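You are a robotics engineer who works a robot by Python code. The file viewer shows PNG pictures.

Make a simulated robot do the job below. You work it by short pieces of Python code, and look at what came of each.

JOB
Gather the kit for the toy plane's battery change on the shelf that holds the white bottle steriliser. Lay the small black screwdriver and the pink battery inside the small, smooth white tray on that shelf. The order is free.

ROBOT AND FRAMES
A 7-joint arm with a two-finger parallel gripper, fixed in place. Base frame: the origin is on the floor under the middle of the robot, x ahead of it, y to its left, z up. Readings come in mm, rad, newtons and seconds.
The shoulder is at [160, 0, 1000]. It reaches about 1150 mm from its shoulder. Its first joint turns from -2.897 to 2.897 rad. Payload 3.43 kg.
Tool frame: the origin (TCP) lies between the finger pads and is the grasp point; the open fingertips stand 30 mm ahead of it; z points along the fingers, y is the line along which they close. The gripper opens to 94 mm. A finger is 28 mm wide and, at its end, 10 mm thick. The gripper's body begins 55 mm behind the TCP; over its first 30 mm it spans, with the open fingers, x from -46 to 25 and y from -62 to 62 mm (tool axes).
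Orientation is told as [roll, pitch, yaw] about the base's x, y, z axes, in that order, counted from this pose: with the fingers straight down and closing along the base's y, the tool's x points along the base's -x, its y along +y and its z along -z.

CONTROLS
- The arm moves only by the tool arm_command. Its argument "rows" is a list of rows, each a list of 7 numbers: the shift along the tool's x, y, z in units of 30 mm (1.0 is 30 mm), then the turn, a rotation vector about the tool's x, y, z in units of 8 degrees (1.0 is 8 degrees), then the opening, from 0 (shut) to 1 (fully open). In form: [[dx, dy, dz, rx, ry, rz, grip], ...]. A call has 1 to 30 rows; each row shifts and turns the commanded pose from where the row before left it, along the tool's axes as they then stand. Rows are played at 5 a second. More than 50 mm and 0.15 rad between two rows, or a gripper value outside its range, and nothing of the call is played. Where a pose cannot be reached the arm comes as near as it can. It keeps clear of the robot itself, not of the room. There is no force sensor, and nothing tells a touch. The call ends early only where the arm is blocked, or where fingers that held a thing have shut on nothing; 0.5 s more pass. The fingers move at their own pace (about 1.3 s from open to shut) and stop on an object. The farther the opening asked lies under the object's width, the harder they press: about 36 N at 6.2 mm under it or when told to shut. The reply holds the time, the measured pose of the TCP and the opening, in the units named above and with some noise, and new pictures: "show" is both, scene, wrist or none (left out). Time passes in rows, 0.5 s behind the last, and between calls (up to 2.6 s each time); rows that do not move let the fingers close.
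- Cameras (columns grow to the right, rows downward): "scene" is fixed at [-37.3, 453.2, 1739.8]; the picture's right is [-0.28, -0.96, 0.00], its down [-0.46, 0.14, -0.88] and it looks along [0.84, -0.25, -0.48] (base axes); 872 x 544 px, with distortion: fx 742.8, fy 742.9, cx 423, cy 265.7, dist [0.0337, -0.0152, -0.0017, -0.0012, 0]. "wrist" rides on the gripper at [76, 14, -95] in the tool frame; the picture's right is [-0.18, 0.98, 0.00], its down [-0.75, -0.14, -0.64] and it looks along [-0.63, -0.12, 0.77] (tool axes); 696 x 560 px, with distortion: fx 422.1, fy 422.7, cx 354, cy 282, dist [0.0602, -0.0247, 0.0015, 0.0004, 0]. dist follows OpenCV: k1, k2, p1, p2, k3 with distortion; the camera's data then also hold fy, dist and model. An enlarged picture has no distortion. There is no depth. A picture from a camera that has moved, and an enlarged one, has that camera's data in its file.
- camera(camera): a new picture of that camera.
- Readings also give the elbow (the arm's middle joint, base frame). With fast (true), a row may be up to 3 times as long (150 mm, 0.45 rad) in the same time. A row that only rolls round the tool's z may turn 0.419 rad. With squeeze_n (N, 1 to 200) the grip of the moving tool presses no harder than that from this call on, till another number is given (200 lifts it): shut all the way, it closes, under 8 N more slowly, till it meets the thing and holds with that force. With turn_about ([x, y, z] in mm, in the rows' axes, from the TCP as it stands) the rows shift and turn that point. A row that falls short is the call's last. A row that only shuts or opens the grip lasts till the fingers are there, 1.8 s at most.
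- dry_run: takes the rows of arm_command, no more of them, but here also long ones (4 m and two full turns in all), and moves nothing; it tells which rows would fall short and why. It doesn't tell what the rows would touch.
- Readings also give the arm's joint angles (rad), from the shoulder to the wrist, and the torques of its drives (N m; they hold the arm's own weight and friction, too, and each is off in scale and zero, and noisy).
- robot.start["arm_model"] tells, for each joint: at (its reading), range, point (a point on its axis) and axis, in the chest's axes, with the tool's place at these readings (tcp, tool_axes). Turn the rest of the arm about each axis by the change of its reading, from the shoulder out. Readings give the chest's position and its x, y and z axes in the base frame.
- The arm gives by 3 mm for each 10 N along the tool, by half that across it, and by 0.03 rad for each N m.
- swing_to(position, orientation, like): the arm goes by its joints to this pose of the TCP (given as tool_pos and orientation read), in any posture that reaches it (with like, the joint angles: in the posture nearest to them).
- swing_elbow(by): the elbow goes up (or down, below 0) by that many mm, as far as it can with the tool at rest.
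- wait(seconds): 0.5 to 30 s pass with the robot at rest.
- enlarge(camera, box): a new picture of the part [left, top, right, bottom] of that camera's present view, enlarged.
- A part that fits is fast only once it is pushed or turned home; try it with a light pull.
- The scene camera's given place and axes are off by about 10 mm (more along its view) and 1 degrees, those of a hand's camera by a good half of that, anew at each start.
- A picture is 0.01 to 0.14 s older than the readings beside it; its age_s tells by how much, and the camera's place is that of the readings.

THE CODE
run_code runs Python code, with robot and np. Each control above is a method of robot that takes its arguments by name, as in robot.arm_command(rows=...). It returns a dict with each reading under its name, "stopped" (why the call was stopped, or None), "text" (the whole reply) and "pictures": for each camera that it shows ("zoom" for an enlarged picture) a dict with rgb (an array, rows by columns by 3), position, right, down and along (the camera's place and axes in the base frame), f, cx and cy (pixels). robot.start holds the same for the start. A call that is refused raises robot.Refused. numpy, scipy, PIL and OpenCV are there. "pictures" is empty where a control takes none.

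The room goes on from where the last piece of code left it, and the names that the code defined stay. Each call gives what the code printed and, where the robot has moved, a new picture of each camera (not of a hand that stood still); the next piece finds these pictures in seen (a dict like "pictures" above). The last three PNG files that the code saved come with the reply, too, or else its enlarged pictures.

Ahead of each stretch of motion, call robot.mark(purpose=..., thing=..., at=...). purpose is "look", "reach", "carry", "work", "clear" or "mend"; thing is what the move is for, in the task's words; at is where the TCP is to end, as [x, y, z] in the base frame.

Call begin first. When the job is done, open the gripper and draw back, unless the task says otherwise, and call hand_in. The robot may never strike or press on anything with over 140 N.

Request:
begin()

```text
The code runs in /workdir/runs/start0.
time_s: 0.0
tool_pos: [543.5, -24.1, 1453.1]
orientation: [0.0, 0.001, 0.001]
gripper_width: 94.0
joint angles: [0.005, -0.143, -0.047, 1.44, -0.007, 1.845, -0.056]
joint torques: [-0.22, -8.04, 0.7, -12.66, 0.05, -0.01, 0.06]
elbow: [131.3, -3.1, 1498.0]
chest position: [160.4, -0.5, 999.1]
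chest axes: [[1.0, 0.0004, -0.0004], [-0.0004, 1.0, 0.0], [0.0004, 0.0, 1.0]]
at 0 s; pictures: scene, wrist
```

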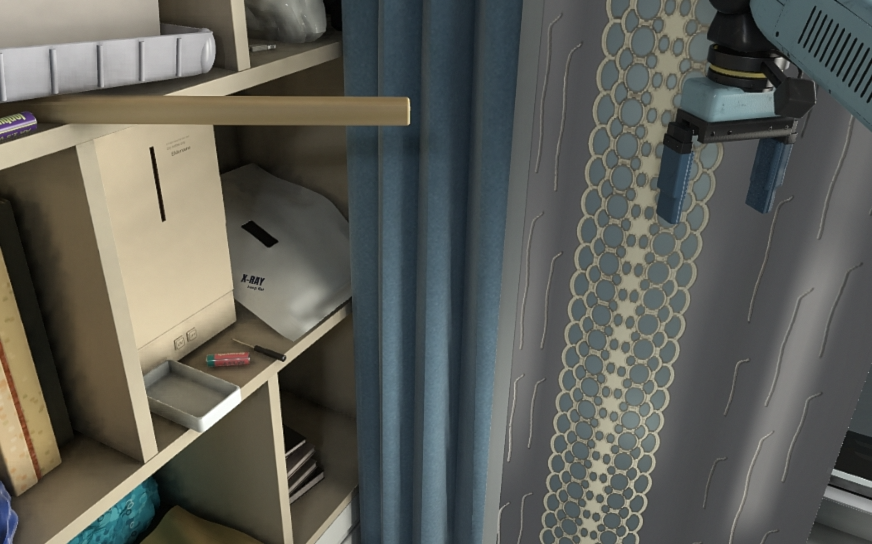

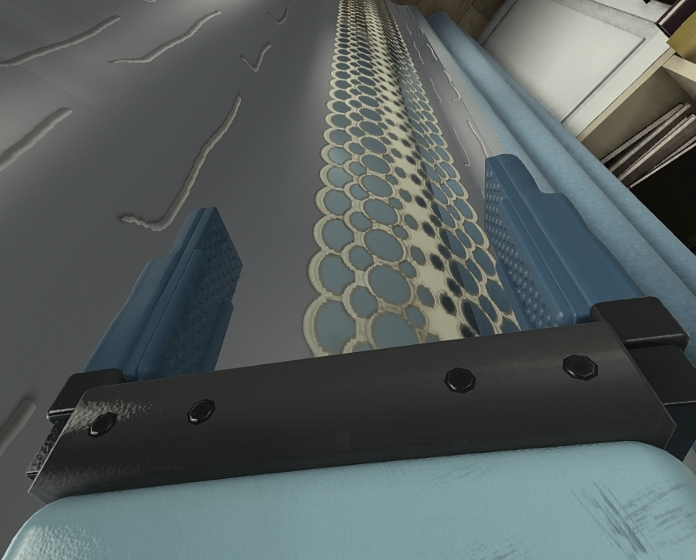

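```python
print(robot.start.keys())
print(robot.start['arm_model'])
for k,v in robot.start['pictures'].items():
    print(k,{a:b for a,b in v.items() if a!='rgb'})
z=robot.enlarge(camera='scene',box=[120,290,320,440])
print(z['text'])
print({a:b for a,b in z['pictures']['zoom'].items() if a!='rgb'})
z2=robot.enlarge(camera='scene',box=[0,0,436,272])
z3=robot.enlarge(camera='scene',box=[0,200,436,544])
```

```text
dict_keys(['stopped', 'text', 'time_s', 'tool_pos', 'orientation', 'gripper_width', 'joint angles', 'joint torques', 'elbow', 'chest position', 'chest axes', 'pictures', 'arm_model'])
{'at': [0.00611, -0.14382, -0.04747, 1.4399, -0.00698, 1.84534, -0.05515], 'range': [[-2.86234, 2.86234], [-1.46608, 2.05949], [-2.56563, 2.56563], [0.03491, 2.56563], [-2.86234, 2.86234], [-2.00713, 2.00713], [-3.00197, 3.00197]], 'point': [[-0.3, 0.0, -158.5], [-0.4, 0.0, 1.5], [-21.9, 0.1, 149.4], [-29.7, -1.9, 500.7], [94.6, -9.0, 580.4], [383.2, -24.9, 661.9], [383.3, -24.9, 591.9]], 'axis': [[0.0004, 0.0, -1.0], [0.0061, 1.0, 0.0], [-0.1438, 0.0009, 0.9896], [0.053, 0.9986, 0.0068], [0.961, -0.0528, 0.2716], [0.0549, 0.9985, 0.0], [0.0005, 0.0, -1.0]], 'slides': [False, False, False, False, False, False, False], 'tcp': [383.3, -24.9, 456.9], 'tool_axes': [[-1.0, -0.0003, -0.0005], [-0.0003, 1.0, 0.0], [0.0005, 0.0, -1.0]]}
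scene {'position': array([ -37.3,  453.2, 1739.8]), 'right': array([-0.2847, -0.9586,  0.    ]), 'down': array([-0.4569,  0.1357, -0.8791]), 'along': array([ 0.8427, -0.2503, -0.4766]), 'f': 742.8, 'cx': 423.0, 'cy': 265.7, 'fy': 742.9, 'dist': array([ 0.0337, -0.0152, -0.0017, -0.0012,  0.    ]), 'model': 'radial', 'age_s': 0.106}
wrist {'position': array([ 468.8,  -11.1, 1549.1]), 'right': array([ 1.825e-01,  9.832e-01, -3.000e-04]), 'down': array([ 0.7546, -0.1399,  0.6411]), 'along': array([ 0.6303, -0.1172, -0.7675]), 'f': 422.1, 'cx': 354.0, 'cy': 282.0, 'fy': 422.7, 'dist': array([ 0.0602, -0.0247,  0.0015,  0.0004,  0.    ]), 'model': 'radial', 'age_s': 0.029}
3.64 times; it has an f, cx and cy of its own
{'position': array([ -37.3,  453.2, 1739.8]), 'right': array([-0.2847, -0.9586,  0.    ]), 'down': array([-0.4569,  0.1357, -0.8791]), 'along': array([ 0.8427, -0.2503, -0.4766]), 'f': 2704.6, 'cx': 1170.9, 'cy': -88.7, 'age_s': 0.048}
at 1 s; pictures: 002_zoom.png, 003_zoom.png, 004_zoom.png
```

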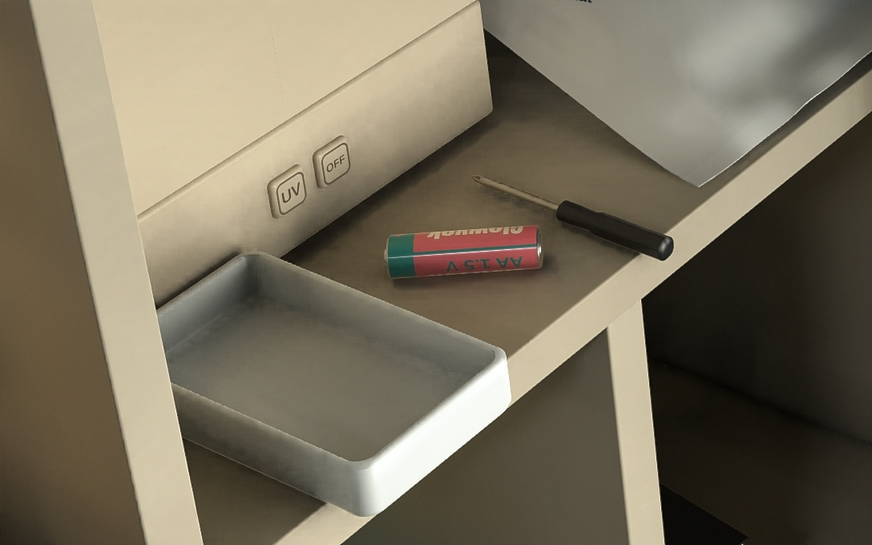

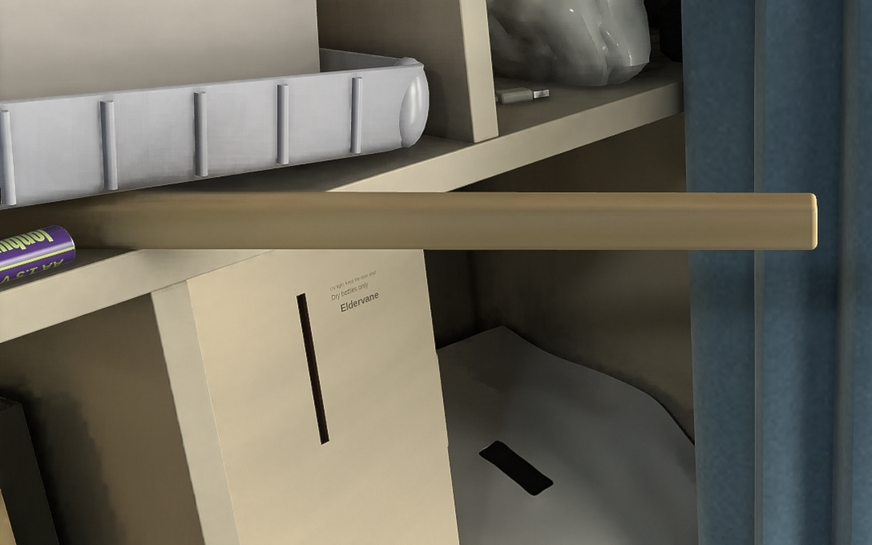

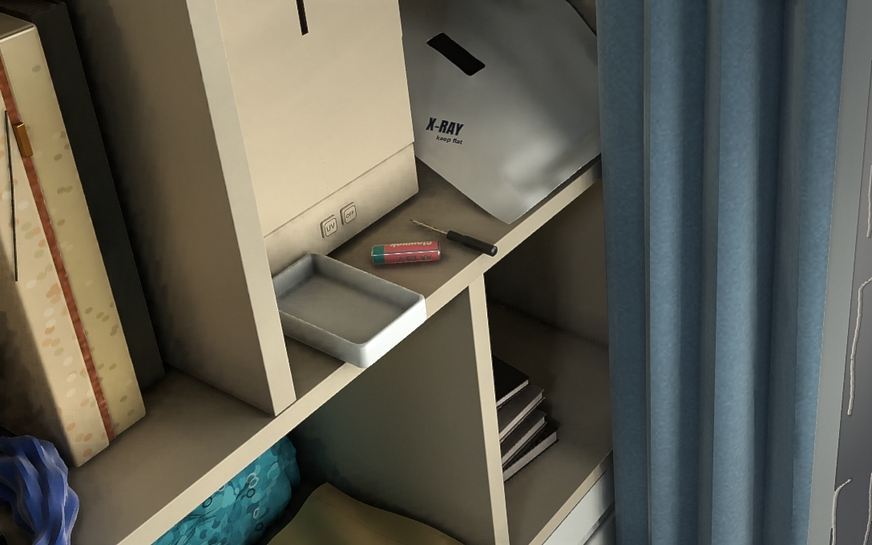

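```python
import cv2
from PIL import Image
from scipy.spatial.transform import Rotation as Rot
def ray(p,u,v):
    if 'dist' in p and p['dist'] is not None:
        K=np.array([[p['f'],0,p['cx']],[0,p.get('fy',p['f']),p['cy']],[0,0,1.]])
        x,y=cv2.undistortPoints(np.array([[[u,v]]],float),K,np.array(p['dist'],float))[0,0]
    else:
        x=(u-p['cx'])/p['f'];y=(v-p['cy'])/p['f']
    d=np.array(p['along'])+x*np.array(p['right'])+y*np.array(p['down'])
    return np.array(p['position'],float),d/np.linalg.norm(d)
def atz(p,u,v,z):
    o,d=ray(p,u,v); return o+d*(z-o[2])/d[2]
def proj(p,X):
    X=np.atleast_2d(X)-p['position']
    c=np.c_[X@p['right'],X@p['down'],X@p['along']]
    K=np.array([[p['f'],0,p['cx']],[0,p.get('fy',p['f']),p['cy']],[0,0,1.]])
    return cv2.projectPoints(c.astype(float),np.zeros(3),np.zeros(3),K,np.array(p.get('dist',np.zeros(5)),float))[0][:,0]
def tri(*rs):
    A=np.zeros((3,3));b=np.zeros(3)
    for o,d in rs:
        M=np.eye(3)-np.outer(d,d);A+=M;b+=M@o
    X=np.linalg.solve(A,b)
    return X,[float(np.linalg.norm(np.cross(X-o,d))) for o,d in rs]
np.set_printoptions(precision=3,suppress=True)
S0=robot.start['pictures']['scene'];W0=robot.start['pictures']['wrist']
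Z1=z['pictures']['zoom'];Z2=z2['pictures']['zoom'];Z3=z3['pictures']['zoom']
for zz in [1000,1050,1100,1150,1200]:
    a=atz(Z1,384,257,zz+7);b=atz(Z1,541,247,zz+7)
    e1=atz(S0,48,537,zz);e2=atz(S0,351,298,zz)
    print(zz,a,b,np.linalg.norm(a-b),e1,e2,np.degrees(np.arctan2(*(e2-e1)[1::-1])))
ZW=robot.enlarge(camera='wrist',box=[466,0,696,220])['pictures']['zoom']
Z4=robot.enlarge(camera='scene',box=[220,400,420,544])['pictures']['zoom']
Z5=robot.enlarge(camera='scene',box=[175,305,320,396])['pictures']['zoom']
```

```text
1000 [1041.599  510.37  1007.   ] [1029.023  440.44  1007.   ] 71.05207045929993 [ 725.356  711.27  1000.   ] [1184.75   235.439 1000.   ] -46.00692493078431
1050 [ 967.984  506.469 1057.   ] [ 956.266  441.31  1057.   ] 66.20408530241544 [ 673.811  693.828 1050.   ] [1102.157  250.156 1050.   ] -46.00692493078431
1100 [ 894.369  502.568 1107.   ] [ 883.509  442.181 1107.   ] 61.35610014553088 [ 622.266  676.386 1100.   ] [1019.563  264.874 1100.   ] -46.0069249307843
1150 [ 820.754  498.668 1157.   ] [ 810.753  443.052 1157.   ] 56.50811498864634 [ 570.722  658.945 1150.   ] [ 936.97   279.591 1150.   ] -46.00692493078431
1200 [ 747.14   494.767 1207.   ] [ 737.996  443.922 1207.   ] 51.660129831761815 [ 519.177  641.503 1200.   ] [ 854.377  294.309 1200.   ] -46.0069249307843
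at 1 s; pictures: 005_zoom.png, 006_zoom.png, 007_zoom.png
```

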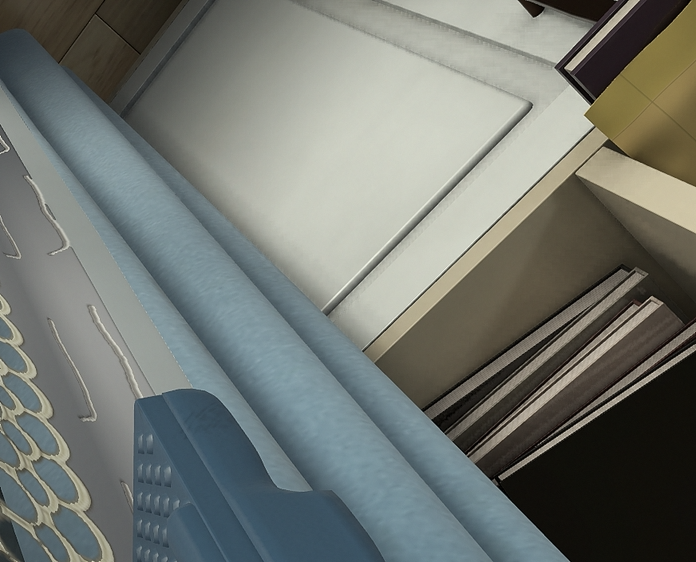

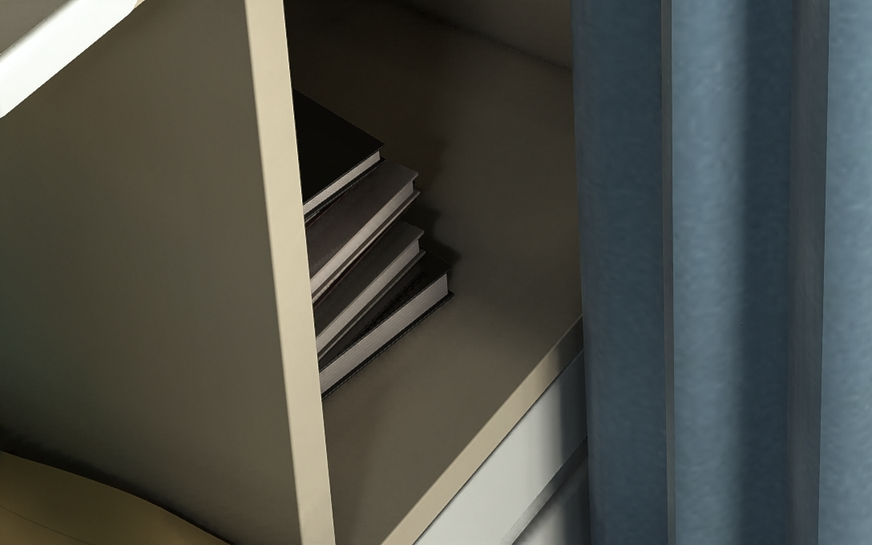

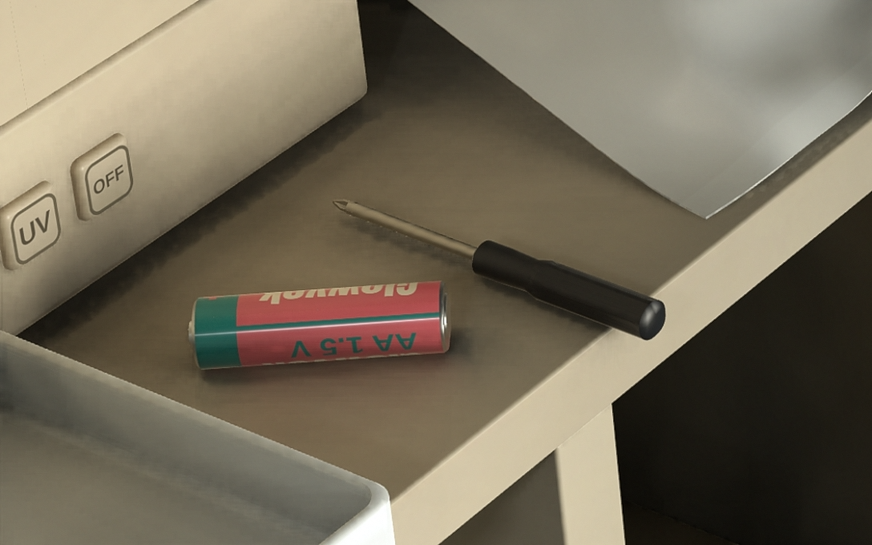

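```python
def plane(p,a,b):
    o,d1=ray(p,*a);_,d2=ray(p,*b);n=np.cross(d1,d2);n/=np.linalg.norm(n);return n,n@o
def hit(p,u,v,pl):
    o,d=ray(p,u,v);return o+d*(pl[1]-pl[0]@o)/(pl[0]@d)
pw=plane(ZW,(375,361),(606,140))
for uv in [(383,543),(581,316)]: print(hit(Z4,*uv,pw))
# divider right edge
pw2=plane(ZW,(576,175),(696,298))
for uv in [(283,2),(334,543)]: print(hit(Z4,*uv,pw2))
print(hit(Z5,612,404,pw2))
A=np.array([np.cos(np.radians(-46)),np.sin(np.radians(-46)),0]); N=np.array([-A[1],A[0],0]);print(A,N)
for zz in (1190,1200,1210,1220):
    print(zz,atz(Z5,392,505,zz)@N,atz(Z5,870,122,zz)@N, atz(S0,48,537,zz)@N)
for uv in [(383,543),(581,316)]: print(hit(Z4,*uv,pw)@N)
for uv in [(283,2),(334,543)]: print(hit(Z4,*uv,pw2)@N)
```

```text
[1010.807  381.038  563.715]
[1098.431  255.696  604.098]
[ 777.813  411.778 1103.656]
[734.465 418.237 879.734]
[ 785.638  410.605 1144.11 ]
[ 0.695 -0.719  0.   ] [0.719 0.695 0.   ]
1190 823.704853383302 824.0779812689108 828.9285915109288
1200 813.9610000831216 814.3273413574972 819.0897266042073
1210 804.2171467829412 804.5767014460836 809.2508616974859
1220 794.4732934827608 794.8260615346699 799.4119967907644
991.8052835926161
967.7663390166957
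845.5570527422666
818.8620736029745
at 1 s; pictures: none, as the robot has not moved
```

```python
ZW2=robot.enlarge(camera='wrist',box=[576,20,696,150])['pictures']['zoom']
Z6=robot.enlarge(camera='scene',box=[0,60,240,210])['pictures']['zoom']
Z7=robot.enlarge(camera='scene',box=[560,0,872,250])['pictures']['zoom']
```

```text
at 1 s; pictures: 008_zoom.png, 009_zoom.png, 010_zoom.png
```

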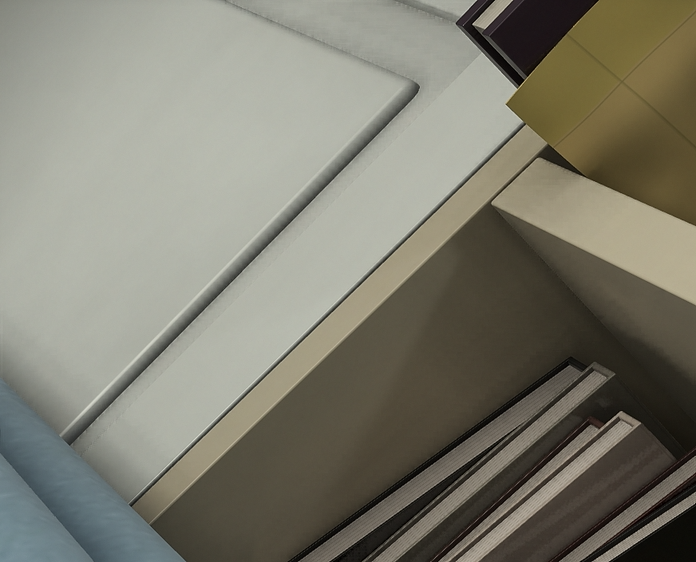

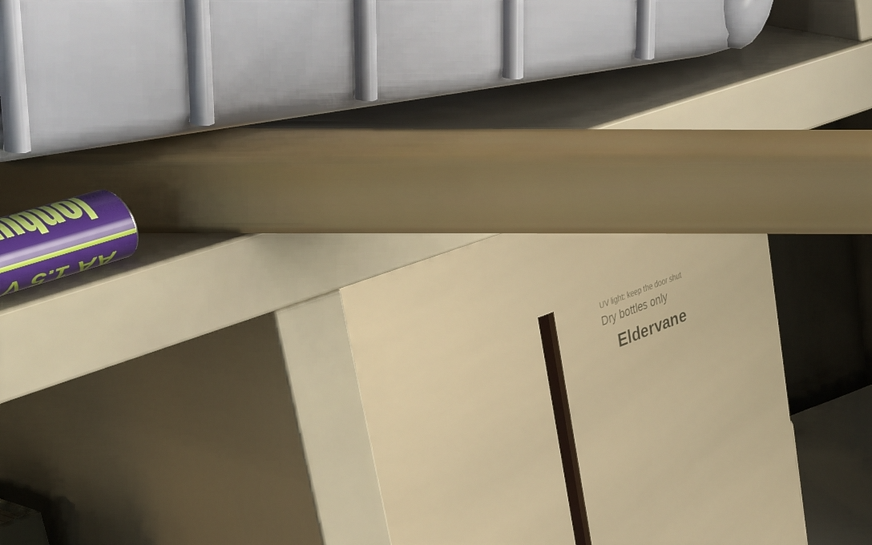

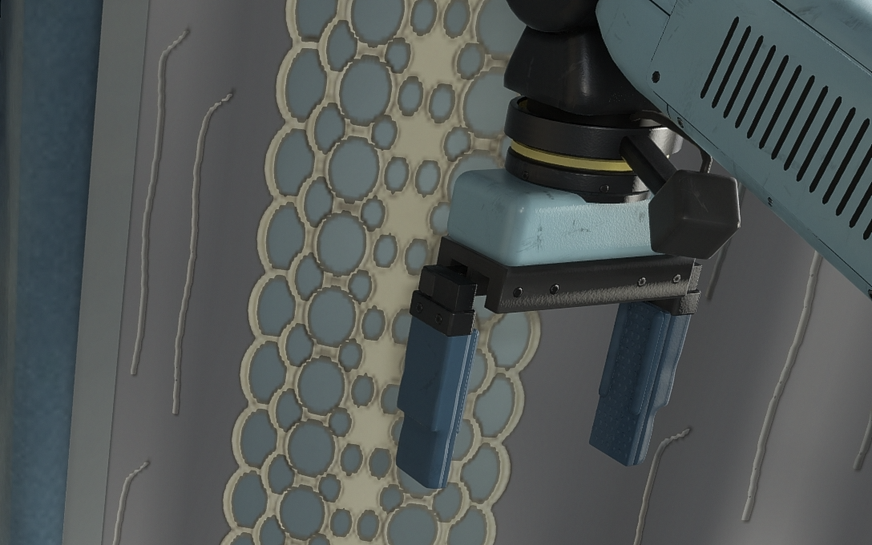

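```python
UP=np.array([0,0,1.])
def sh(X): return np.array([X@A,X@N,X[2]])
def bs(a,n,z): return a*A+n*N+z*UP
X,e=tri(ray(ZW2,493,204),ray(Z4,339,594));print('divider foot',X,sh(X),e)
# gripper check
for s in (1,-1):
    for dx in (-14,14):
        print(s,dx,proj(Z7,np.array([543.5+dx,-24.1+s*47,1453.1-30])))
zs=1205;n0=atz(Z5,392,505,zs)@N;print('n0',n0)
F=(N,n0)
for name,p,uv in [('upper top',Z6,(255,234)),('upper top2',Z6,(871,42)),('upper bottom',Z6,(340,288)),('div L top',Z6,(276,312)),('div foot R',Z3,(296,401)),('div foot L',Z3,(276,415)),('curtain@edge',Z3,(601,160)),('low shelf',Z4,(383,543))]:
    print(name,sh(hit(p,*uv,F)))
for name,p,uv,h in [('ster R foot',Z1,(492,112),0),('ster foot',Z1,(285,255),0),('bat+',Z5,(190,332),7),('bat-',Z5,(446,316),7),('sd tip',Z5,(334,202),3),('sd neck',Z5,(478,257),5),('sd end',Z5,(654,319),5),('bag corner',Z5,(706,218),0),('bag e',Z5,(410,0),0),('tray FL bot',Z1,(368,517),0),('tray FR bot',Z1,(511,402),0),('tray FL top',Z1,(362,468),22),('tray FR top',Z1,(506,350),22),('tray BR top',Z1,(252,251),22),('tray B top',Z1,(157,309),22),('tray L top',Z1,(171,384),22)]:
    print(name,sh(atz(p,*uv,zs+h)), atz(p,*uv,zs+h))
zu=hit(Z6,255,234,F)[2]
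for uv in [(817,222),(200,222)]:
    print('rod',sh(atz(Z2,*uv,zu+10)),atz(Z2,*uv,zu+10))
```

```text
divider foot [723.716 413.864 852.091] [205.027 808.092 852.091] [9.434867633365716, 9.434867633365437]
1 -14 [[441.471 492.032]]
1 14 [[407.174 467.315]]
-1 -14 [[617.227 467.385]]
-1 14 [[578.667 444.152]]
n0 809.0890734330313
upper top [   7.997  809.089 1557.04 ]
upper top2 [ 205.398  809.089 1556.073]
upper bottom [  25.87   809.089 1539.478]
div L top [   8.707  809.089 1539.072]
div foot R [  19.852  809.089 1206.708]
div foot L [   3.477  809.089 1208.076]
curtain@edge [ 369.134  809.089 1204.941]
low shelf [225.58  809.089 869.035]
ster R foot [ 251.344  913.242 1205.   ] [ 831.53   453.589 1205.   ]
ster foot [ 149.521  913.155 1205.   ] [ 760.735  526.775 1205.   ]
bat+ [ 158.863  875.666 1212.   ] [ 740.257  494.012 1212.   ]
bat- [ 188.441  834.483 1212.   ] [ 731.179  444.128 1212.   ]
sd tip [ 212.647  886.978 1208.   ] [ 785.755  463.181 1208.   ]
sd neck [ 209.832  844.777 1210.   ] [ 753.443  435.891 1210.   ]
sd end [ 210.448  799.103 1210.   ] [ 721.016  403.72  1210.   ]
bag corner [ 250.055  817.511 1205.   ] [ 761.771  388.017 1205.   ]
bag e [ 286.918  931.943 1205.   ] [ 869.694  440.99  1205.   ]
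tray FL bot [  66.175  794.854 1205.   ] [ 617.739  504.55  1205.   ]
tray FR bot [ 127.441  794.314 1205.   ] [ 659.91   460.103 1205.   ]
tray FL top [  63.699  790.593 1227.   ] [ 612.954  503.371 1227.   ]
tray FR top [ 126.124  791.803 1227.   ] [ 657.188  459.307 1227.   ]
tray BR top [ 125.252  898.349 1227.   ] [ 733.226  533.947 1227.   ]
tray B top [  88.251  900.988 1227.   ] [ 709.421  562.396 1227.   ]
tray L top [  63.933  868.321 1227.   ] [ 669.03   557.197 1227.   ]
rod [ 142.227  579.15  1567.04 ] [ 515.405  300.002 1567.04 ]
rod [  23.208  789.87  1567.04 ] [ 584.306  531.996 1567.04 ]
at 1 s; pictures: none, as the robot has not moved
```

```python
# curtain edges (vertical lines)
pl=plane(ZW,(125,120),(570,560))
for uv in [(347,150),(352,300),(359,500)]: print('blue edge',sh(hit(S0,*uv,pl)))
pl=plane(ZW,(5,80),(192,388))
for uv in [(520,20),(505,250),(486,520)]: print('grey edge',sh(hit(S0,*uv,pl)))
AM=robot.start['arm_model'];CH=np.array(robot.start['chest position'])
def fk(q):
    Rm=np.eye(3);t=np.zeros(3);pts=[];axs=[]
    for i in range(7):
        p=np.array(AM['point'][i]);a=np.array(AM['axis'][i]);a=a/np.linalg.norm(a)
        pts.append(Rm@p+t+CH);axs.append(Rm@a)
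        Ri=Rot.from_rotvec(a*(q[i]-AM['at'][i])).as_matrix()
        t=Rm@(p-Ri@p)+t;Rm=Rm@Ri
    return Rm@np.array(AM['tcp'])+t+CH,Rm@np.array(AM['tool_axes']).T,np.array(pts),np.array(axs)
R0=np.diag([-1.,1,-1])
def Rof(o): return Rot.from_euler('xyz',o).as_matrix()@R0
def oof(R): return Rot.from_matrix(R@R0.T).as_euler('xyz')
def pose(r): return np.array(r['tool_pos'],float),Rof(r['orientation'])
def Rtool(yaw,tilt,lean=0):
    # yaw: base heading the fingers lean toward
    return Rot.from_euler('z',yaw,degrees=True).as_matrix()@Rot.from_euler('x',lean,degrees=True).as_matrix()@Rot.from_euler('y',-tilt,degrees=True).as_matrix()@R0
print(Rtool(80,30))
p,R,pts,axs=fk(robot.start['joint angles']);print(p,pts)
print(proj(S0,pts[3:]))
print([proj(S0,pts[5]-axs[4]*d) for d in (50,100,150,200)])
Z8=robot.enlarge(camera='scene',box=[640,40,830,235])['pictures']['zoom']
ZW3=robot.enlarge(camera='wrist',box=[60,180,300,400])['pictures']['zoom']
Z9=robot.enlarge(camera='scene',box=[120,348,265,439])['pictures']['zoom']
```

```text
blue edge [ 345.98   787.085 1435.479]
blue edge [ 345.595  791.365 1223.936]
blue edge [344.882 797.411 854.05 ]
grey edge [ 408.408  599.794 1592.272]
grey edge [ 402.124  598.485 1322.913]
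grey edge [392.457 599.513 870.572]
[[-0.15  -0.985  0.087]
 [-0.853  0.174  0.492]
 [-0.5    0.    -0.866]]
[ 544.177  -24.774 1455.645] [[ 160.1     -0.5    840.6  ]
 [ 160.      -0.5   1000.6  ]
 [ 138.621   -0.424 1148.518]
 [ 131.113   -2.414 1499.824]
 [ 255.497   -9.314 1579.41 ]
 [ 544.196  -24.754 1660.645]
 [ 544.256  -24.761 1590.645]]
[[1213.905  411.314]
 [1040.407  169.467]
 [ 761.975  -37.399]
 [ 744.556   45.98 ]]
[array([[794.982, -12.679]]), array([[832.014,  14.973]]), array([[873.866,  46.13 ]]), array([[921.55 ,  81.531]])]
at 1 s; pictures: 011_zoom.png, 012_zoom.png, 013_zoom.png
```

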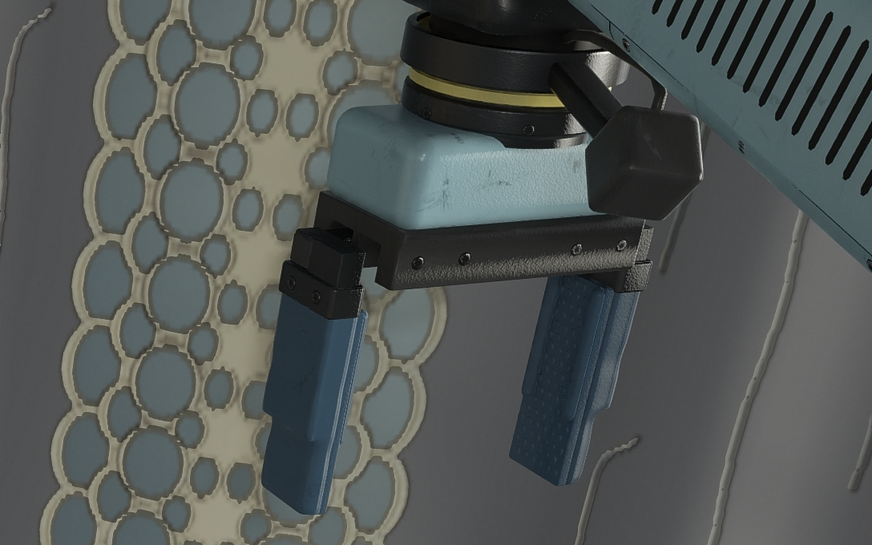

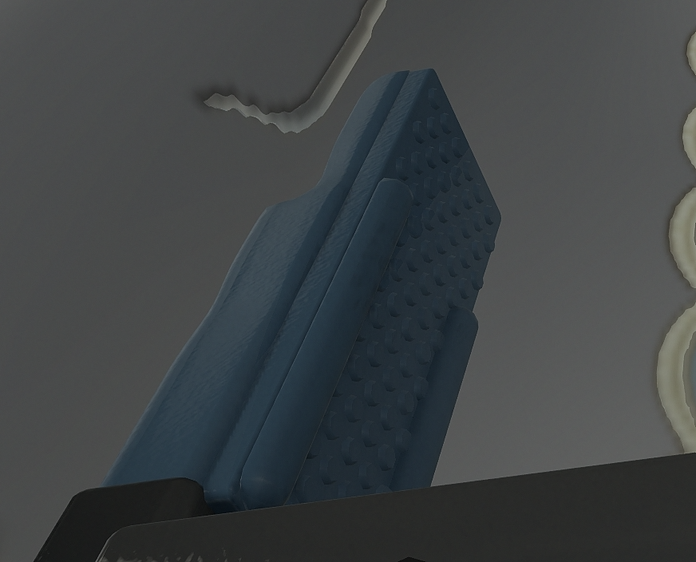

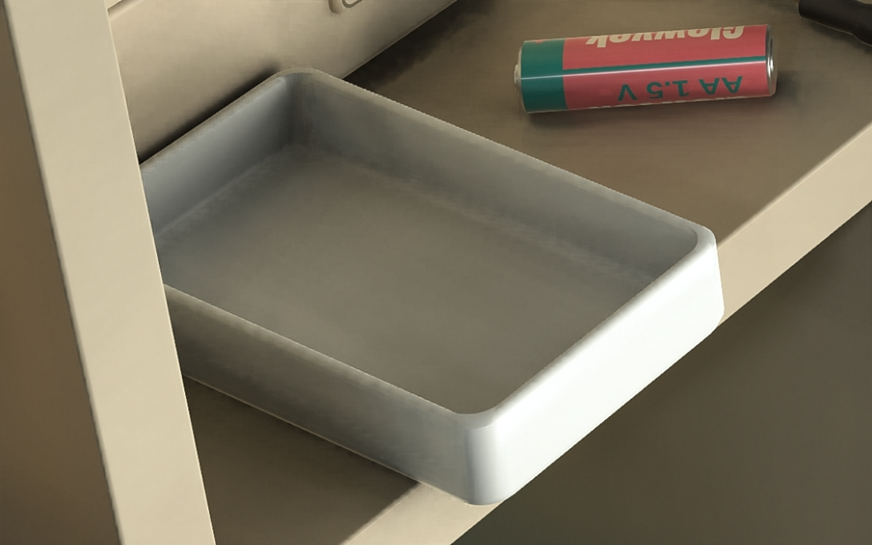

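```python
from scipy.optimize import least_squares
from scipy.interpolate import CubicSpline, PchipInterpolator
from scipy.spatial.transform import Slerp
def ik(p,R,q0):
    def f(q):
        pp,RR,_,_=fk(q)
        return np.r_[pp-p,300*Rot.from_matrix(RR@R.T).as_rotvec(),5*q[2]]
    return least_squares(f,q0).x
def segd(a,b,c,d):
    s=np.linspace(0,1,60)[:,None];P=a+(b-a)*s;Q=c+(d-c)*s
    return np.linalg.norm(P[:,None]-Q[None],axis=2).min()
ROD=(bs(142,579,1567),bs(10,812,1567))
def clear(p,R,q0):
    q=ik(p,R,q0);_,_,pts,axs=fk(q)
    return q,dict(rod=round(min(segd(pts[5],pts[5]-axs[4]*440,*ROD),segd(pts[5],p,*ROD))-11),wrist=sh(pts[5]).round(),elb=pts[3].round())
q0=np.array(robot.start['joint angles'])
LOW=np.array([14,0,30.])
for tilt in (20,25,30,35,40):
    for nm,c,yaw in [('grasp',bs(176,851,1207),80),('carry',bs(115,862,1240),48),('sd carry',bs(90,820,1238),44)]:
        R=Rtool(yaw,tilt);p=c-R@LOW
        q,d=clear(p,R,q0);print(tilt,nm,d,q.round(2))
```

```text
20 grasp {'rod': 106, 'wrist': array([ 215.,  797., 1433.]), 'elb': array([ 361.,  142., 1436.])} [-0.62  0.43 -0.    1.25  0.26  1.22 -0.84]
20 carry {'rod': 83, 'wrist': array([ 120.,  795., 1466.]), 'elb': array([ 333.,  162., 1441.])} [-0.76  0.41 -0.    1.2   0.03  1.18 -0.09]
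20 sd carry {'rod': 83, 'wrist': array([  90.,  753., 1464.]), 'elb': array([ 295.,  139., 1461.])} [-0.8   0.31 -0.    1.35 -0.01  1.13  0.04]
25 grasp {'rod': 110, 'wrist': array([ 227.,  781., 1426.]), 'elb': array([ 352.,  130., 1443.])} [-0.6   0.4   0.    1.31  0.34  1.14 -0.9 ]
25 carry {'rod': 84, 'wrist': array([ 121.,  776., 1459.]), 'elb': array([ 318.,  148., 1451.])} [-0.75  0.36  0.    1.29  0.04  1.06 -0.1 ]
25 sd carry {'rod': 87, 'wrist': array([  90.,  733., 1457.]), 'elb': array([ 282.,  126., 1469.])} [-0.8   0.27 -0.    1.42 -0.02  1.01  0.04]
30 grasp {'rod': 117, 'wrist': array([ 238.,  766., 1418.]), 'elb': array([ 345.,  120., 1449.])} [-0.58  0.37  0.    1.37  0.43  1.07 -0.97]
30 carry {'rod': 87, 'wrist': array([ 122.,  757., 1451.]), 'elb': array([ 305.,  135., 1460.])} [-0.75  0.32  0.    1.37  0.05  0.93 -0.11]
30 sd carry {'rod': 94, 'wrist': array([  90.,  715., 1449.]), 'elb': array([ 269.,  113., 1475.])} [-0.8   0.23 -0.    1.49 -0.02  0.89  0.05]
35 grasp {'rod': 125, 'wrist': array([ 248.,  751., 1408.]), 'elb': array([ 338.,  110., 1455.])} [-0.56  0.35  0.    1.43  0.53  1.   -1.05]
35 carry {'rod': 92, 'wrist': array([ 124.,  739., 1441.]), 'elb': array([ 293.,  123., 1467.])} [-0.75  0.29 -0.    1.44  0.07  0.81 -0.12]
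35 sd carry {'rod': 102, 'wrist': array([  90.,  697., 1439.]), 'elb': array([ 257.,  101., 1481.])} [-0.8   0.2  -0.    1.56 -0.03  0.77  0.05]
40 grasp {'rod': 134, 'wrist': array([ 258.,  737., 1396.]), 'elb': array([ 332.,  102., 1459.])} [-0.54  0.33 -0.    1.48  0.65  0.94 -1.15]
40 carry {'rod': 99, 'wrist': array([ 125.,  722., 1429.]), 'elb': array([ 282.,  112., 1472.])} [-0.75  0.25 -0.    1.51  0.09  0.68 -0.14]
40 sd carry {'rod': 112, 'wrist': array([  90.,  680., 1427.]), 'elb': array([ 247.,   90., 1485.])} [-0.81  0.17  0.    1.63 -0.04  0.65  0.06]
at 1 s; pictures: none, as the robot has not moved
```

```python
def rows_from(p0,Rr0,poses):
    rows=[];p,R=p0,Rr0
    for pn,Rn,g in poses:
        d=R.T@(pn-p)/30; w=np.degrees(Rot.from_matrix(R.T@Rn).as_rotvec())/8
        rows.append([*map(float,d),*map(float,w),float(np.clip(g,0,1))]);p,R=pn,Rn
    return rows
def ease(n,a=0.25):
    t=np.linspace(0,1,1001);v=np.minimum(1,np.minimum(t,1-t)/a+0.15);s=np.cumsum(v);s=(s-s[0])/(s[-1]-s[0])
    return np.interp(np.arange(1,n+1)/n,t,s)
def path(keys,ss):
    # keys: (s,p,R,g)
    k=[x[0] for x in keys]
    P=PchipInterpolator(k,np.array([x[1] for x in keys]));S=Slerp(k,Rot.from_matrix([x[2] for x in keys]))
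    return [(P(s),S(min(s,k[-1])).as_matrix(),np.interp(s,k,[x[3] for x in keys])) for s in ss]
cp,cR=pose(robot.start)
Rg=Rtool(79.7,30)
ph=bs(180,822,1265)-Rg@LOW
Rm=Slerp([0,1],Rot.from_matrix([cR,Rg]))(0.72).as_matrix()
pm=bs(240,660,1345)
keys=[(0,cp,cR,1),(0.7,pm,Rm,0.5),(1,ph,Rg,30/94)]
P1=path(keys,0.7*ease(12));P2=path(keys,0.7+0.3*ease(7))
q=q0
for p,R,g in P1+P2:
    q,d=clear(p,R,q);print(sh(p).round(),d)
rows1=rows_from(cp,cR,P1)
print(np.array(rows1).round(2))
print(robot.dry_run(rows=rows_from(cp,cR,P1+P2))['text'])
```

```text
[ 389.  382. 1450.] {'rod': 306, 'wrist': array([ 389.,  379., 1655.]), 'elb': array([ 128.,    1., 1500.])}
[ 378.  397. 1443.] {'rod': 290, 'wrist': array([ 378.,  389., 1647.]), 'elb': array([ 124.,   -0., 1499.])}
[ 363.  421. 1432.] {'rod': 267, 'wrist': array([ 363.,  405., 1637.]), 'elb': array([ 122.,   -3., 1499.])}
[ 347.  448. 1421.] {'rod': 242, 'wrist': array([ 349.,  423., 1625.]), 'elb': array([ 123.,   -5., 1499.])}
[ 331.  476. 1410.] {'rod': 219, 'wrist': array([ 335.,  443., 1613.]), 'elb': array([ 128.,   -6., 1500.])}
[ 315.  505. 1399.] {'rod': 196, 'wrist': array([ 322.,  464., 1600.]), 'elb': array([ 136.,   -6., 1500.])}
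[ 300.  535. 1388.] {'rod': 176, 'wrist': array([ 311.,  487., 1587.]), 'elb': array([ 147.,   -4., 1500.])}
[ 284.  566. 1377.] {'rod': 157, 'wrist': array([ 300.,  511., 1574.]), 'elb': array([ 161.,   -0., 1501.])}
[ 269.  598. 1366.] {'rod': 141, 'wrist': array([ 290.,  536., 1561.]), 'elb': array([ 177.,    6., 1500.])}
[ 255.  628. 1356.] {'rod': 126, 'wrist': array([ 281.,  562., 1548.]), 'elb': array([ 194.,   14., 1499.])}
[ 245.  650. 1348.] {'rod': 117, 'wrist': array([ 275.,  580., 1539.]), 'elb': array([ 206.,   21., 1498.])}
[ 240.  660. 1345.] {'rod': 113, 'wrist': array([ 272.,  589., 1534.]), 'elb': array([ 212.,   24., 1497.])}
[ 235.  671. 1341.] {'rod': 109, 'wrist': array([ 269.,  598., 1530.]), 'elb': array([ 219.,   28., 1496.])}
[ 225.  695. 1334.] {'rod': 102, 'wrist': array([ 263.,  620., 1521.]), 'elb': array([ 235.,   38., 1494.])}
[ 215.  722. 1326.] {'rod': 97, 'wrist': array([ 258.,  644., 1510.]), 'elb': array([ 253.,   50., 1489.])}
[ 205.  750. 1317.] {'rod': 93, 'wrist': array([ 253.,  670., 1500.]), 'elb': array([ 273.,   64., 1484.])}
[ 195.  779. 1309.] {'rod': 91, 'wrist': array([ 248.,  698., 1490.]), 'elb': array([ 293.,   79., 1476.])}
[ 186.  807. 1302.] {'rod': 91, 'wrist': array([ 243.,  724., 1480.]), 'elb': array([ 313.,   94., 1467.])}
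[ 182.  820. 1298.] {'rod': 92, 'wrist': array([ 241.,  736., 1476.]), 'elb': array([ 322.,  102., 1463.])}
[[-0.05  0.3   0.12 -0.06 -0.07 -0.23  0.98]
 [-0.14  0.62  0.24 -0.12 -0.15 -0.46  0.95]
 [-0.29  0.9   0.38 -0.18 -0.22 -0.68  0.9 ]
 [-0.42  0.92  0.43 -0.19 -0.23 -0.71  0.85]
 [-0.54  0.87  0.48 -0.19 -0.23 -0.71  0.8 ]
 [-0.65  0.81  0.53 -0.19 -0.23 -0.71  0.75]
 [-0.74  0.73  0.58 -0.19 -0.23 -0.71  0.7 ]
 [-0.82  0.64  0.63 -0.19 -0.23 -0.71  0.65]
 [-0.88  0.54  0.68 -0.19 -0.23 -0.71  0.6 ]
 [-0.88  0.4   0.69 -0.18 -0.22 -0.67  0.55]
 [-0.62  0.21  0.5  -0.12 -0.15 -0.46  0.52]
 [-0.3   0.08  0.25 -0.06 -0.07 -0.22  0.5 ]]
every row is in reach
at 1 s; pictures: scene, wrist
```

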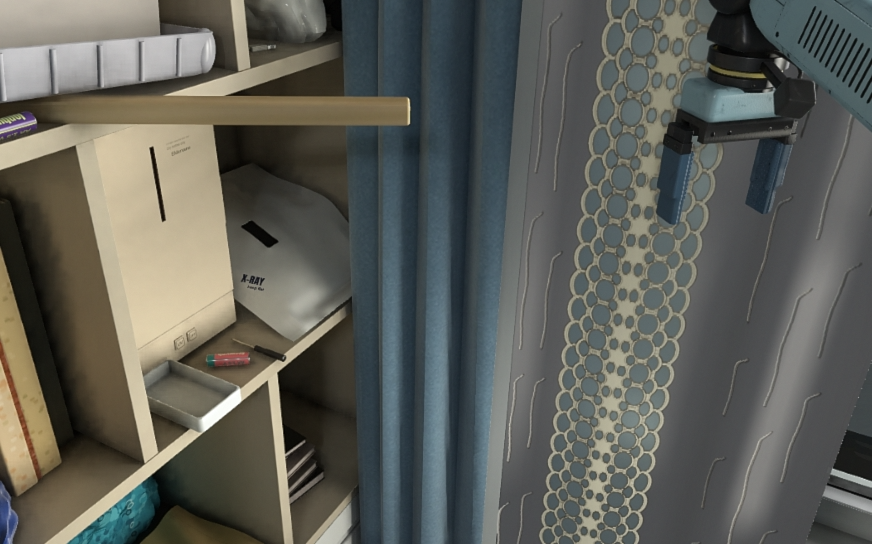

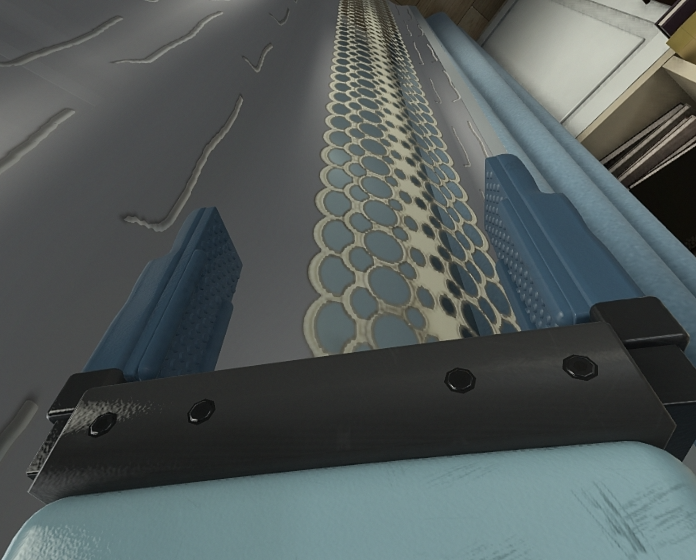

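```python
pm=bs(250,660,1322)
keys=[(0,cp,cR,1),(0.7,pm,Rm,0.6),(1,ph,Rg,30/94)]
P1=path(keys,0.7*ease(12));P2=path(keys,0.7+0.3*ease(7))
LOG=[]
def play(P,**kw):
    global cp,cR,cg,last
    r=robot.arm_command(rows=rows_from(cp,cR,P),**kw)
    cp,cR,cg=P[-1];last=r;LOG.append(r)
    p,R=pose(r);print(r['text']);print('stopped',r['stopped'],'err shelf',sh(p-cp),np.degrees(Rot.from_matrix(R@cR.T).as_rotvec()))
    return r
robot.mark(purpose='reach',thing='pink battery',at=[float(x) for x in bs(176,851,1207)-Rg@LOW])
r1=play(P1)
```

```text
time_s: 4.7
tool_pos: [648.5, 278.3, 1324.1]
orientation: [0.082, -0.377, 0.974]
gripper_width: 56.1
joint angles: [-0.262, 0.035, 0.164, 1.59, 0.274, 1.244, -0.614]
joint torques: [-0.87, -16.21, 0.8, -13.64, 0.32, -0.29, 0.08]
elbow: [213.0, 21.6, 1495.0]
joints allow a turn about the tool's z of: [3.491, -2.269]
chest position: [160.5, -0.5, 999.1]
chest axes: [[1.0, 0.0003, -0.0005], [-0.0003, 1.0, 0.0], [0.0005, 0.0, 1.0]]
stopped None err shelf [ 0.294 -0.185  2.1  ] [-0.324  0.204 -0.031]
at 5 s; pictures: scene, wrist
```

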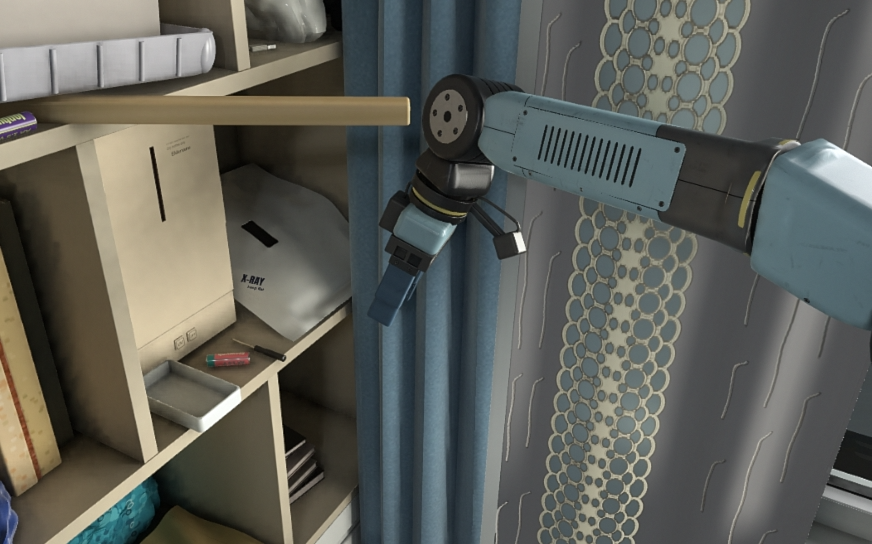

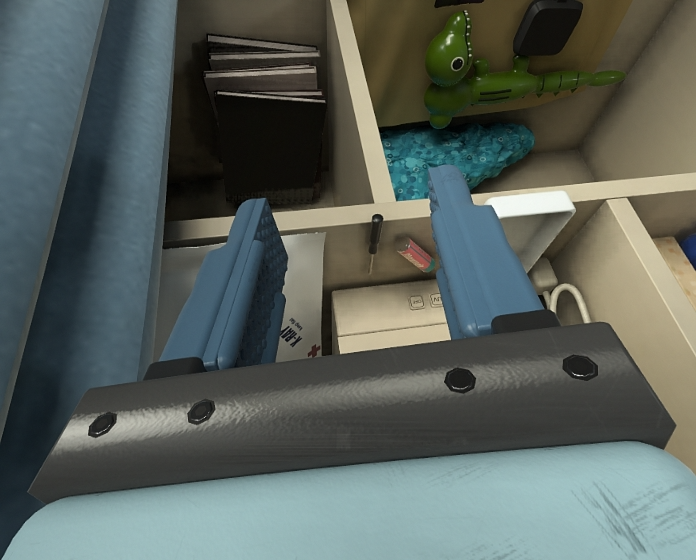

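```python
W1=seen['wrist'];S1=seen['scene']
W1a=robot.enlarge(camera='wrist',box=[310,195,465,320])['pictures']['zoom']
W1b=robot.enlarge(camera='wrist',box=[470,170,660,323])['pictures']['zoom']
S1a=robot.enlarge(camera='scene',box=[320,180,560,330])['pictures']['zoom']
```

```text
at 5 s; pictures: 018_zoom.png, 019_zoom.png, 020_zoom.png
```

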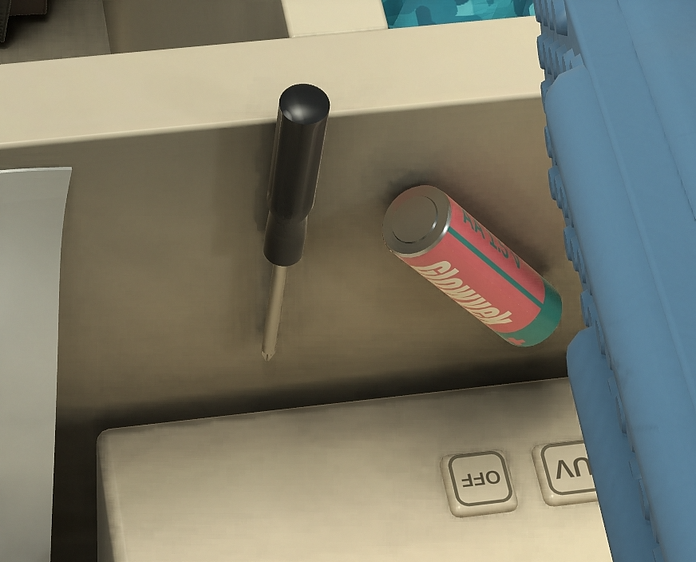

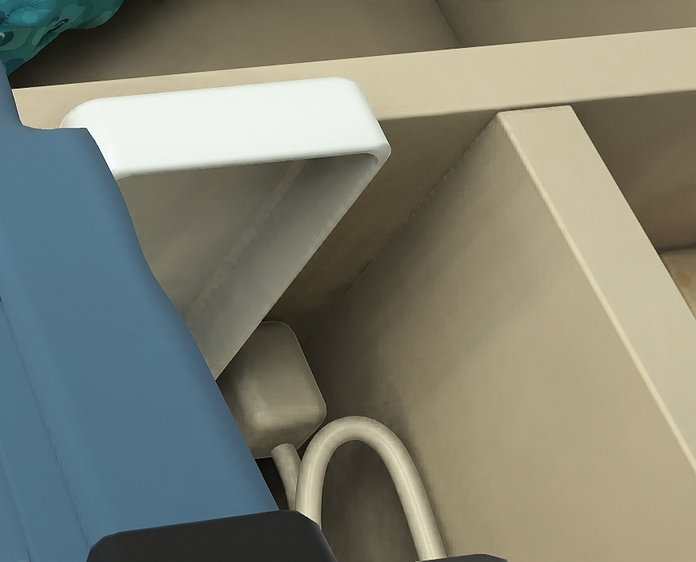

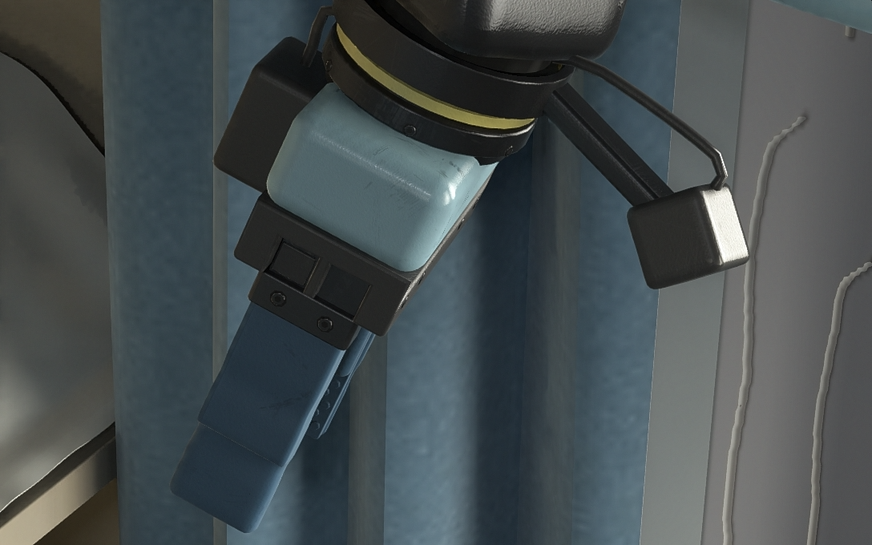

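```python
# obs: (name, kind, pic, toolpose, uv, sigma in native px)
T0=pose(robot.start);T1=pose(r1)
OBS=[]
def ob(n,pic,uv,T=None,s=0.6): OBS.append((n,pic,np.array(uv,float),T,s))
for n,(sp,suv),(wp,wuv) in [('sdtip',(Z5,(334,202)),(W1a,(267,361))),('bat-',(Z5,(446,316)),(W1a,(416,219))),('bag',(Z5,(706,218)),(W1a,(71,168))),('OFF',(Z5,(109,180)),(W1a,(481,479))),('divR',(Z3,(296,401)),(W1b,(499,113))),('divL',(Z3,(276,415)),(W1b,(571,106))),('ldR',(Z5,(612,404)),(W1a,(290,37))),('ldL',(Z5,(555,451)),(W1a,(387,29))),('sdend',(Z5,(656,320)),(W1a,(304,102)))]:
    ob(n,sp,suv);ob(n,wp,wuv,T1)
ob('ldfoot',Z4,(339,594),None,2);ob('ldfoot',ZW2,(493,204),T0,2)
def tp(T,v): return T[0]+T[1]@np.array(v,float)
ob(tp(T0,(14,-47,30)),ZW3,(432,69),T0,2.5);ob(tp(T0,(-14,-47,30)),ZW3,(502,218),T0,2.5);ob(tp(T0,(14,47,30)),ZW,(134,400),T0,2.5)
ob(tp(T0,(-14,-47,30)),Z8,(510,457),None,1.5);ob(tp(T0,(14,-47,30)),Z8,(559,486),None,1.5);ob(tp(T0,(14,47,30)),Z8,(322,513),None,1.5)
ob(tp(T1,(-14,37,30)),S1a,(169,489),None,1.5);ob(tp(T1,(14,37,30)),S1a,(253,536),None,1.5)
def corr(pic,T,x):
    q=dict(pic)
    if T is None: dR=Rot.from_rotvec(x[3:6]).as_matrix();dp=x[0:3]
    else: dR=Rot.from_rotvec(T[1]@x[9:12]).as_matrix();dp=T[1]@x[6:9]
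    q['position']=pic['position']+dp
    for k in ('right','down','along'): q[k]=dR@pic[k]
    return q
def BA():
    global XC,PT
    names=sorted({o[0] for o in OBS if isinstance(o[0],str)})
    X0=[tri(*[ray(o[1],*o[2]) for o in OBS if isinstance(o[0],str) and o[0]==n])[0] for n in names]
    def f(x):
        r=[x[0:3]/8,x[3:6]/0.012,x[6:9]/4,x[9:12]/0.008]
        for n,pic,uv,T,s in OBS:
            X=x[12+3*names.index(n):][:3] if isinstance(n,str) else n
            r.append((proj(corr(pic,T,x),X)[0]-uv)/(pic['f']/(742.8 if T is None else 422.1))/s)
        return np.concatenate(r)
    sol=least_squares(f,np.r_[np.zeros(12),np.ravel(X0)],x_scale='jac');XC=sol.x[:12]
    C=np.sqrt(np.diag(np.linalg.inv(sol.jac.T@sol.jac)))
    PT={n:sol.x[12+3*i:15+3*i] for i,n in enumerate(names)}
    print('cams',XC[:3],np.degrees(XC[3:6]),XC[6:9],np.degrees(XC[9:]))
    for i,n in enumerate(names): print(n,sh(PT[n]).round(1),C[12+3*i:15+3*i].round(1))
    print(sol.fun[12:].reshape(-1,2).round(1).tolist())
BA()
```

```text
cams [-1.208 -3.847 -3.75 ] [-0.694  0.471  0.875] [ 4.735  2.34  -6.217] [-0.019 -0.458  0.323]
OFF [ 160.8  897.8 1224.6] [2.4 2.4 2.2]
bag [ 243.4  813.5 1197.2] [2.2 1.9 2.3]
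bat- [ 181.4  829.1 1203.9] [2. 2. 2.]
divL [  -0.7  803.4 1197.2] [2.  2.2 2. ]
divR [  15.8  804.1 1196.4] [1.9 2.1 2. ]
ldL [ 184.8  806.9 1177.5] [1.9 1.9 2.2]
ldR [ 202.4  806.7 1177.8] [1.9 1.9 2.3]
ldfoot [203.9 810.  845.1] [6.5 4.  9.2]
sdend [ 205.3  795.1 1201.3] [1.8 1.8 2. ]
sdtip [ 203.7  880.8 1200.7] [2.6 2.3 2.4]
[[-0.1, -0.2], [0.0, -0.1], [0.2, 0.4], [-0.0, 0.3], [0.1, 0.2], [-0.0, 0.1], [0.1, 0.3], [-0.0, 0.2], [-0.2, -0.4], [0.0, -0.4], [0.4, 0.6], [-0.0, 0.5], [-0.1, -0.2], [0.0, -0.1], [-0.2, -0.5], [0.0, -0.3], [0.1, 0.2], [-0.0, 0.1], [-0.0, -0.1], [-0.1, -0.1], [-0.3, -0.5], [0.0, 0.6], [0.4, -0.5], [-0.6, -0.2], [-0.6, 0.1], [1.5, 0.2], [-0.1, -0.4], [-0.4, -0.6]]
at 5 s; pictures: none, as the robot has not moved
```

```python
def cs(p): return corr(p,None,XC)
zs=1196.5
bp=atz(cs(Z5),190,332,zs+7.2);bm=atz(cs(Z5),446,316,zs+7.2);bc=(bp+bm)/2
byaw=np.degrees(np.arctan2(*(bp-bm)[1::-1]));print(sh(bp),sh(bm),sh(bc),np.linalg.norm(bp-bm),byaw)
F=(N,804.);zu=hit(cs(Z6),255,234,F)[2];print('upper',zu,sh(hit(cs(Z6),340,288,F)))
ROD=(atz(cs(Z2),817,222,zu+10),atz(cs(Z2),200,222,zu+10));print([sh(x) for x in ROD])
Rg=Rtool(byaw,30)
ph=bs(sh(bc)[0]+6,sh(bc)[1]-32,zs+52)-Rg@LOW
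P2=path([(0,cp,cR,cg),(1,ph,Rg,40/94)],ease(8))
q=np.array(r1['joint angles'])
for p,R,g in P2:
    q,d=clear(p,R,q);print(sh(p).round(),d)
# curtain edge seen now
pl=plane(corr(W1,T1,XC),(178,5),(156,355))
print([sh(hit(cs(S0),*uv,pl)) for uv in [(347,150),(352,300),(359,500)]])
```

```text
[ 151.2    869.675 1203.7  ] [ 181.944  829.823 1203.7  ] [ 166.572  849.749 1203.7  ] 50.33218679213843 81.64830180720293
upper 1548.4341444874217 [  17.357  804.    1531.08 ]
[array([ 146.135,  584.22 , 1558.434]), array([  15.419,  785.976, 1558.434])]
[ 245.  670. 1320.] {'rod': 119, 'wrist': array([ 279.,  597., 1508.]), 'elb': array([ 221.,   28., 1496.])}
[ 235.  690. 1314.] {'rod': 111, 'wrist': array([ 273.,  616., 1501.]), 'elb': array([ 234.,   36., 1494.])}
[ 224.  714. 1308.] {'rod': 104, 'wrist': array([ 266.,  638., 1493.]), 'elb': array([ 250.,   46., 1490.])}
[ 212.  738. 1302.] {'rod': 98, 'wrist': array([ 259.,  660., 1485.]), 'elb': array([ 266.,   58., 1486.])}
[ 201.  762. 1296.] {'rod': 94, 'wrist': array([ 252.,  682., 1477.]), 'elb': array([ 282.,   70., 1480.])}
[ 189.  785. 1289.] {'rod': 91, 'wrist': array([ 245.,  705., 1469.]), 'elb': array([ 298.,   83., 1474.])}
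[ 179.  806. 1284.] {'rod': 90, 'wrist': array([ 240.,  725., 1462.]), 'elb': array([ 312.,   95., 1467.])}
[ 174.  815. 1281.] {'rod': 89, 'wrist': array([ 237.,  734., 1459.]), 'elb': array([ 319.,  101., 1464.])}
[array([ 355.15 ,  799.982, 1420.358]), array([ 358.792,  803.766, 1201.908]), array([364.518, 808.465, 815.732])]
at 5 s; pictures: none, as the robot has not moved
```

```python
robot.mark(purpose='reach',thing='pink battery',at=[float(x) for x in bs(168,848,zs+2)-Rg@LOW])
r2=play(P2);T2=pose(r2)
```

```text
time_s: 6.6
tool_pos: [708.7, 439.8, 1282.2]
orientation: [-0.004, -0.525, 1.43]
gripper_width: 40.0
joint angles: [-0.353, 0.305, 0.29, 1.375, 0.318, 1.117, -0.902]
joint torques: [-0.27, -25.76, 2.23, -13.63, 0.56, -0.46, 0.05]
elbow: [334.5, 76.7, 1463.6]
joints allow a turn about the tool's z of: [4.014, -2.967]
chest position: [160.6, -0.5, 999.0]
chest axes: [[1.0, 0.0002, -0.0006], [-0.0002, 1.0, -0.0001], [0.0006, 0.0001, 1.0]]
stopped None err shelf [ 1.61  -0.165  0.719] [ 0.051 -0.208  0.17 ]
at 7 s; pictures: scene, wrist
```

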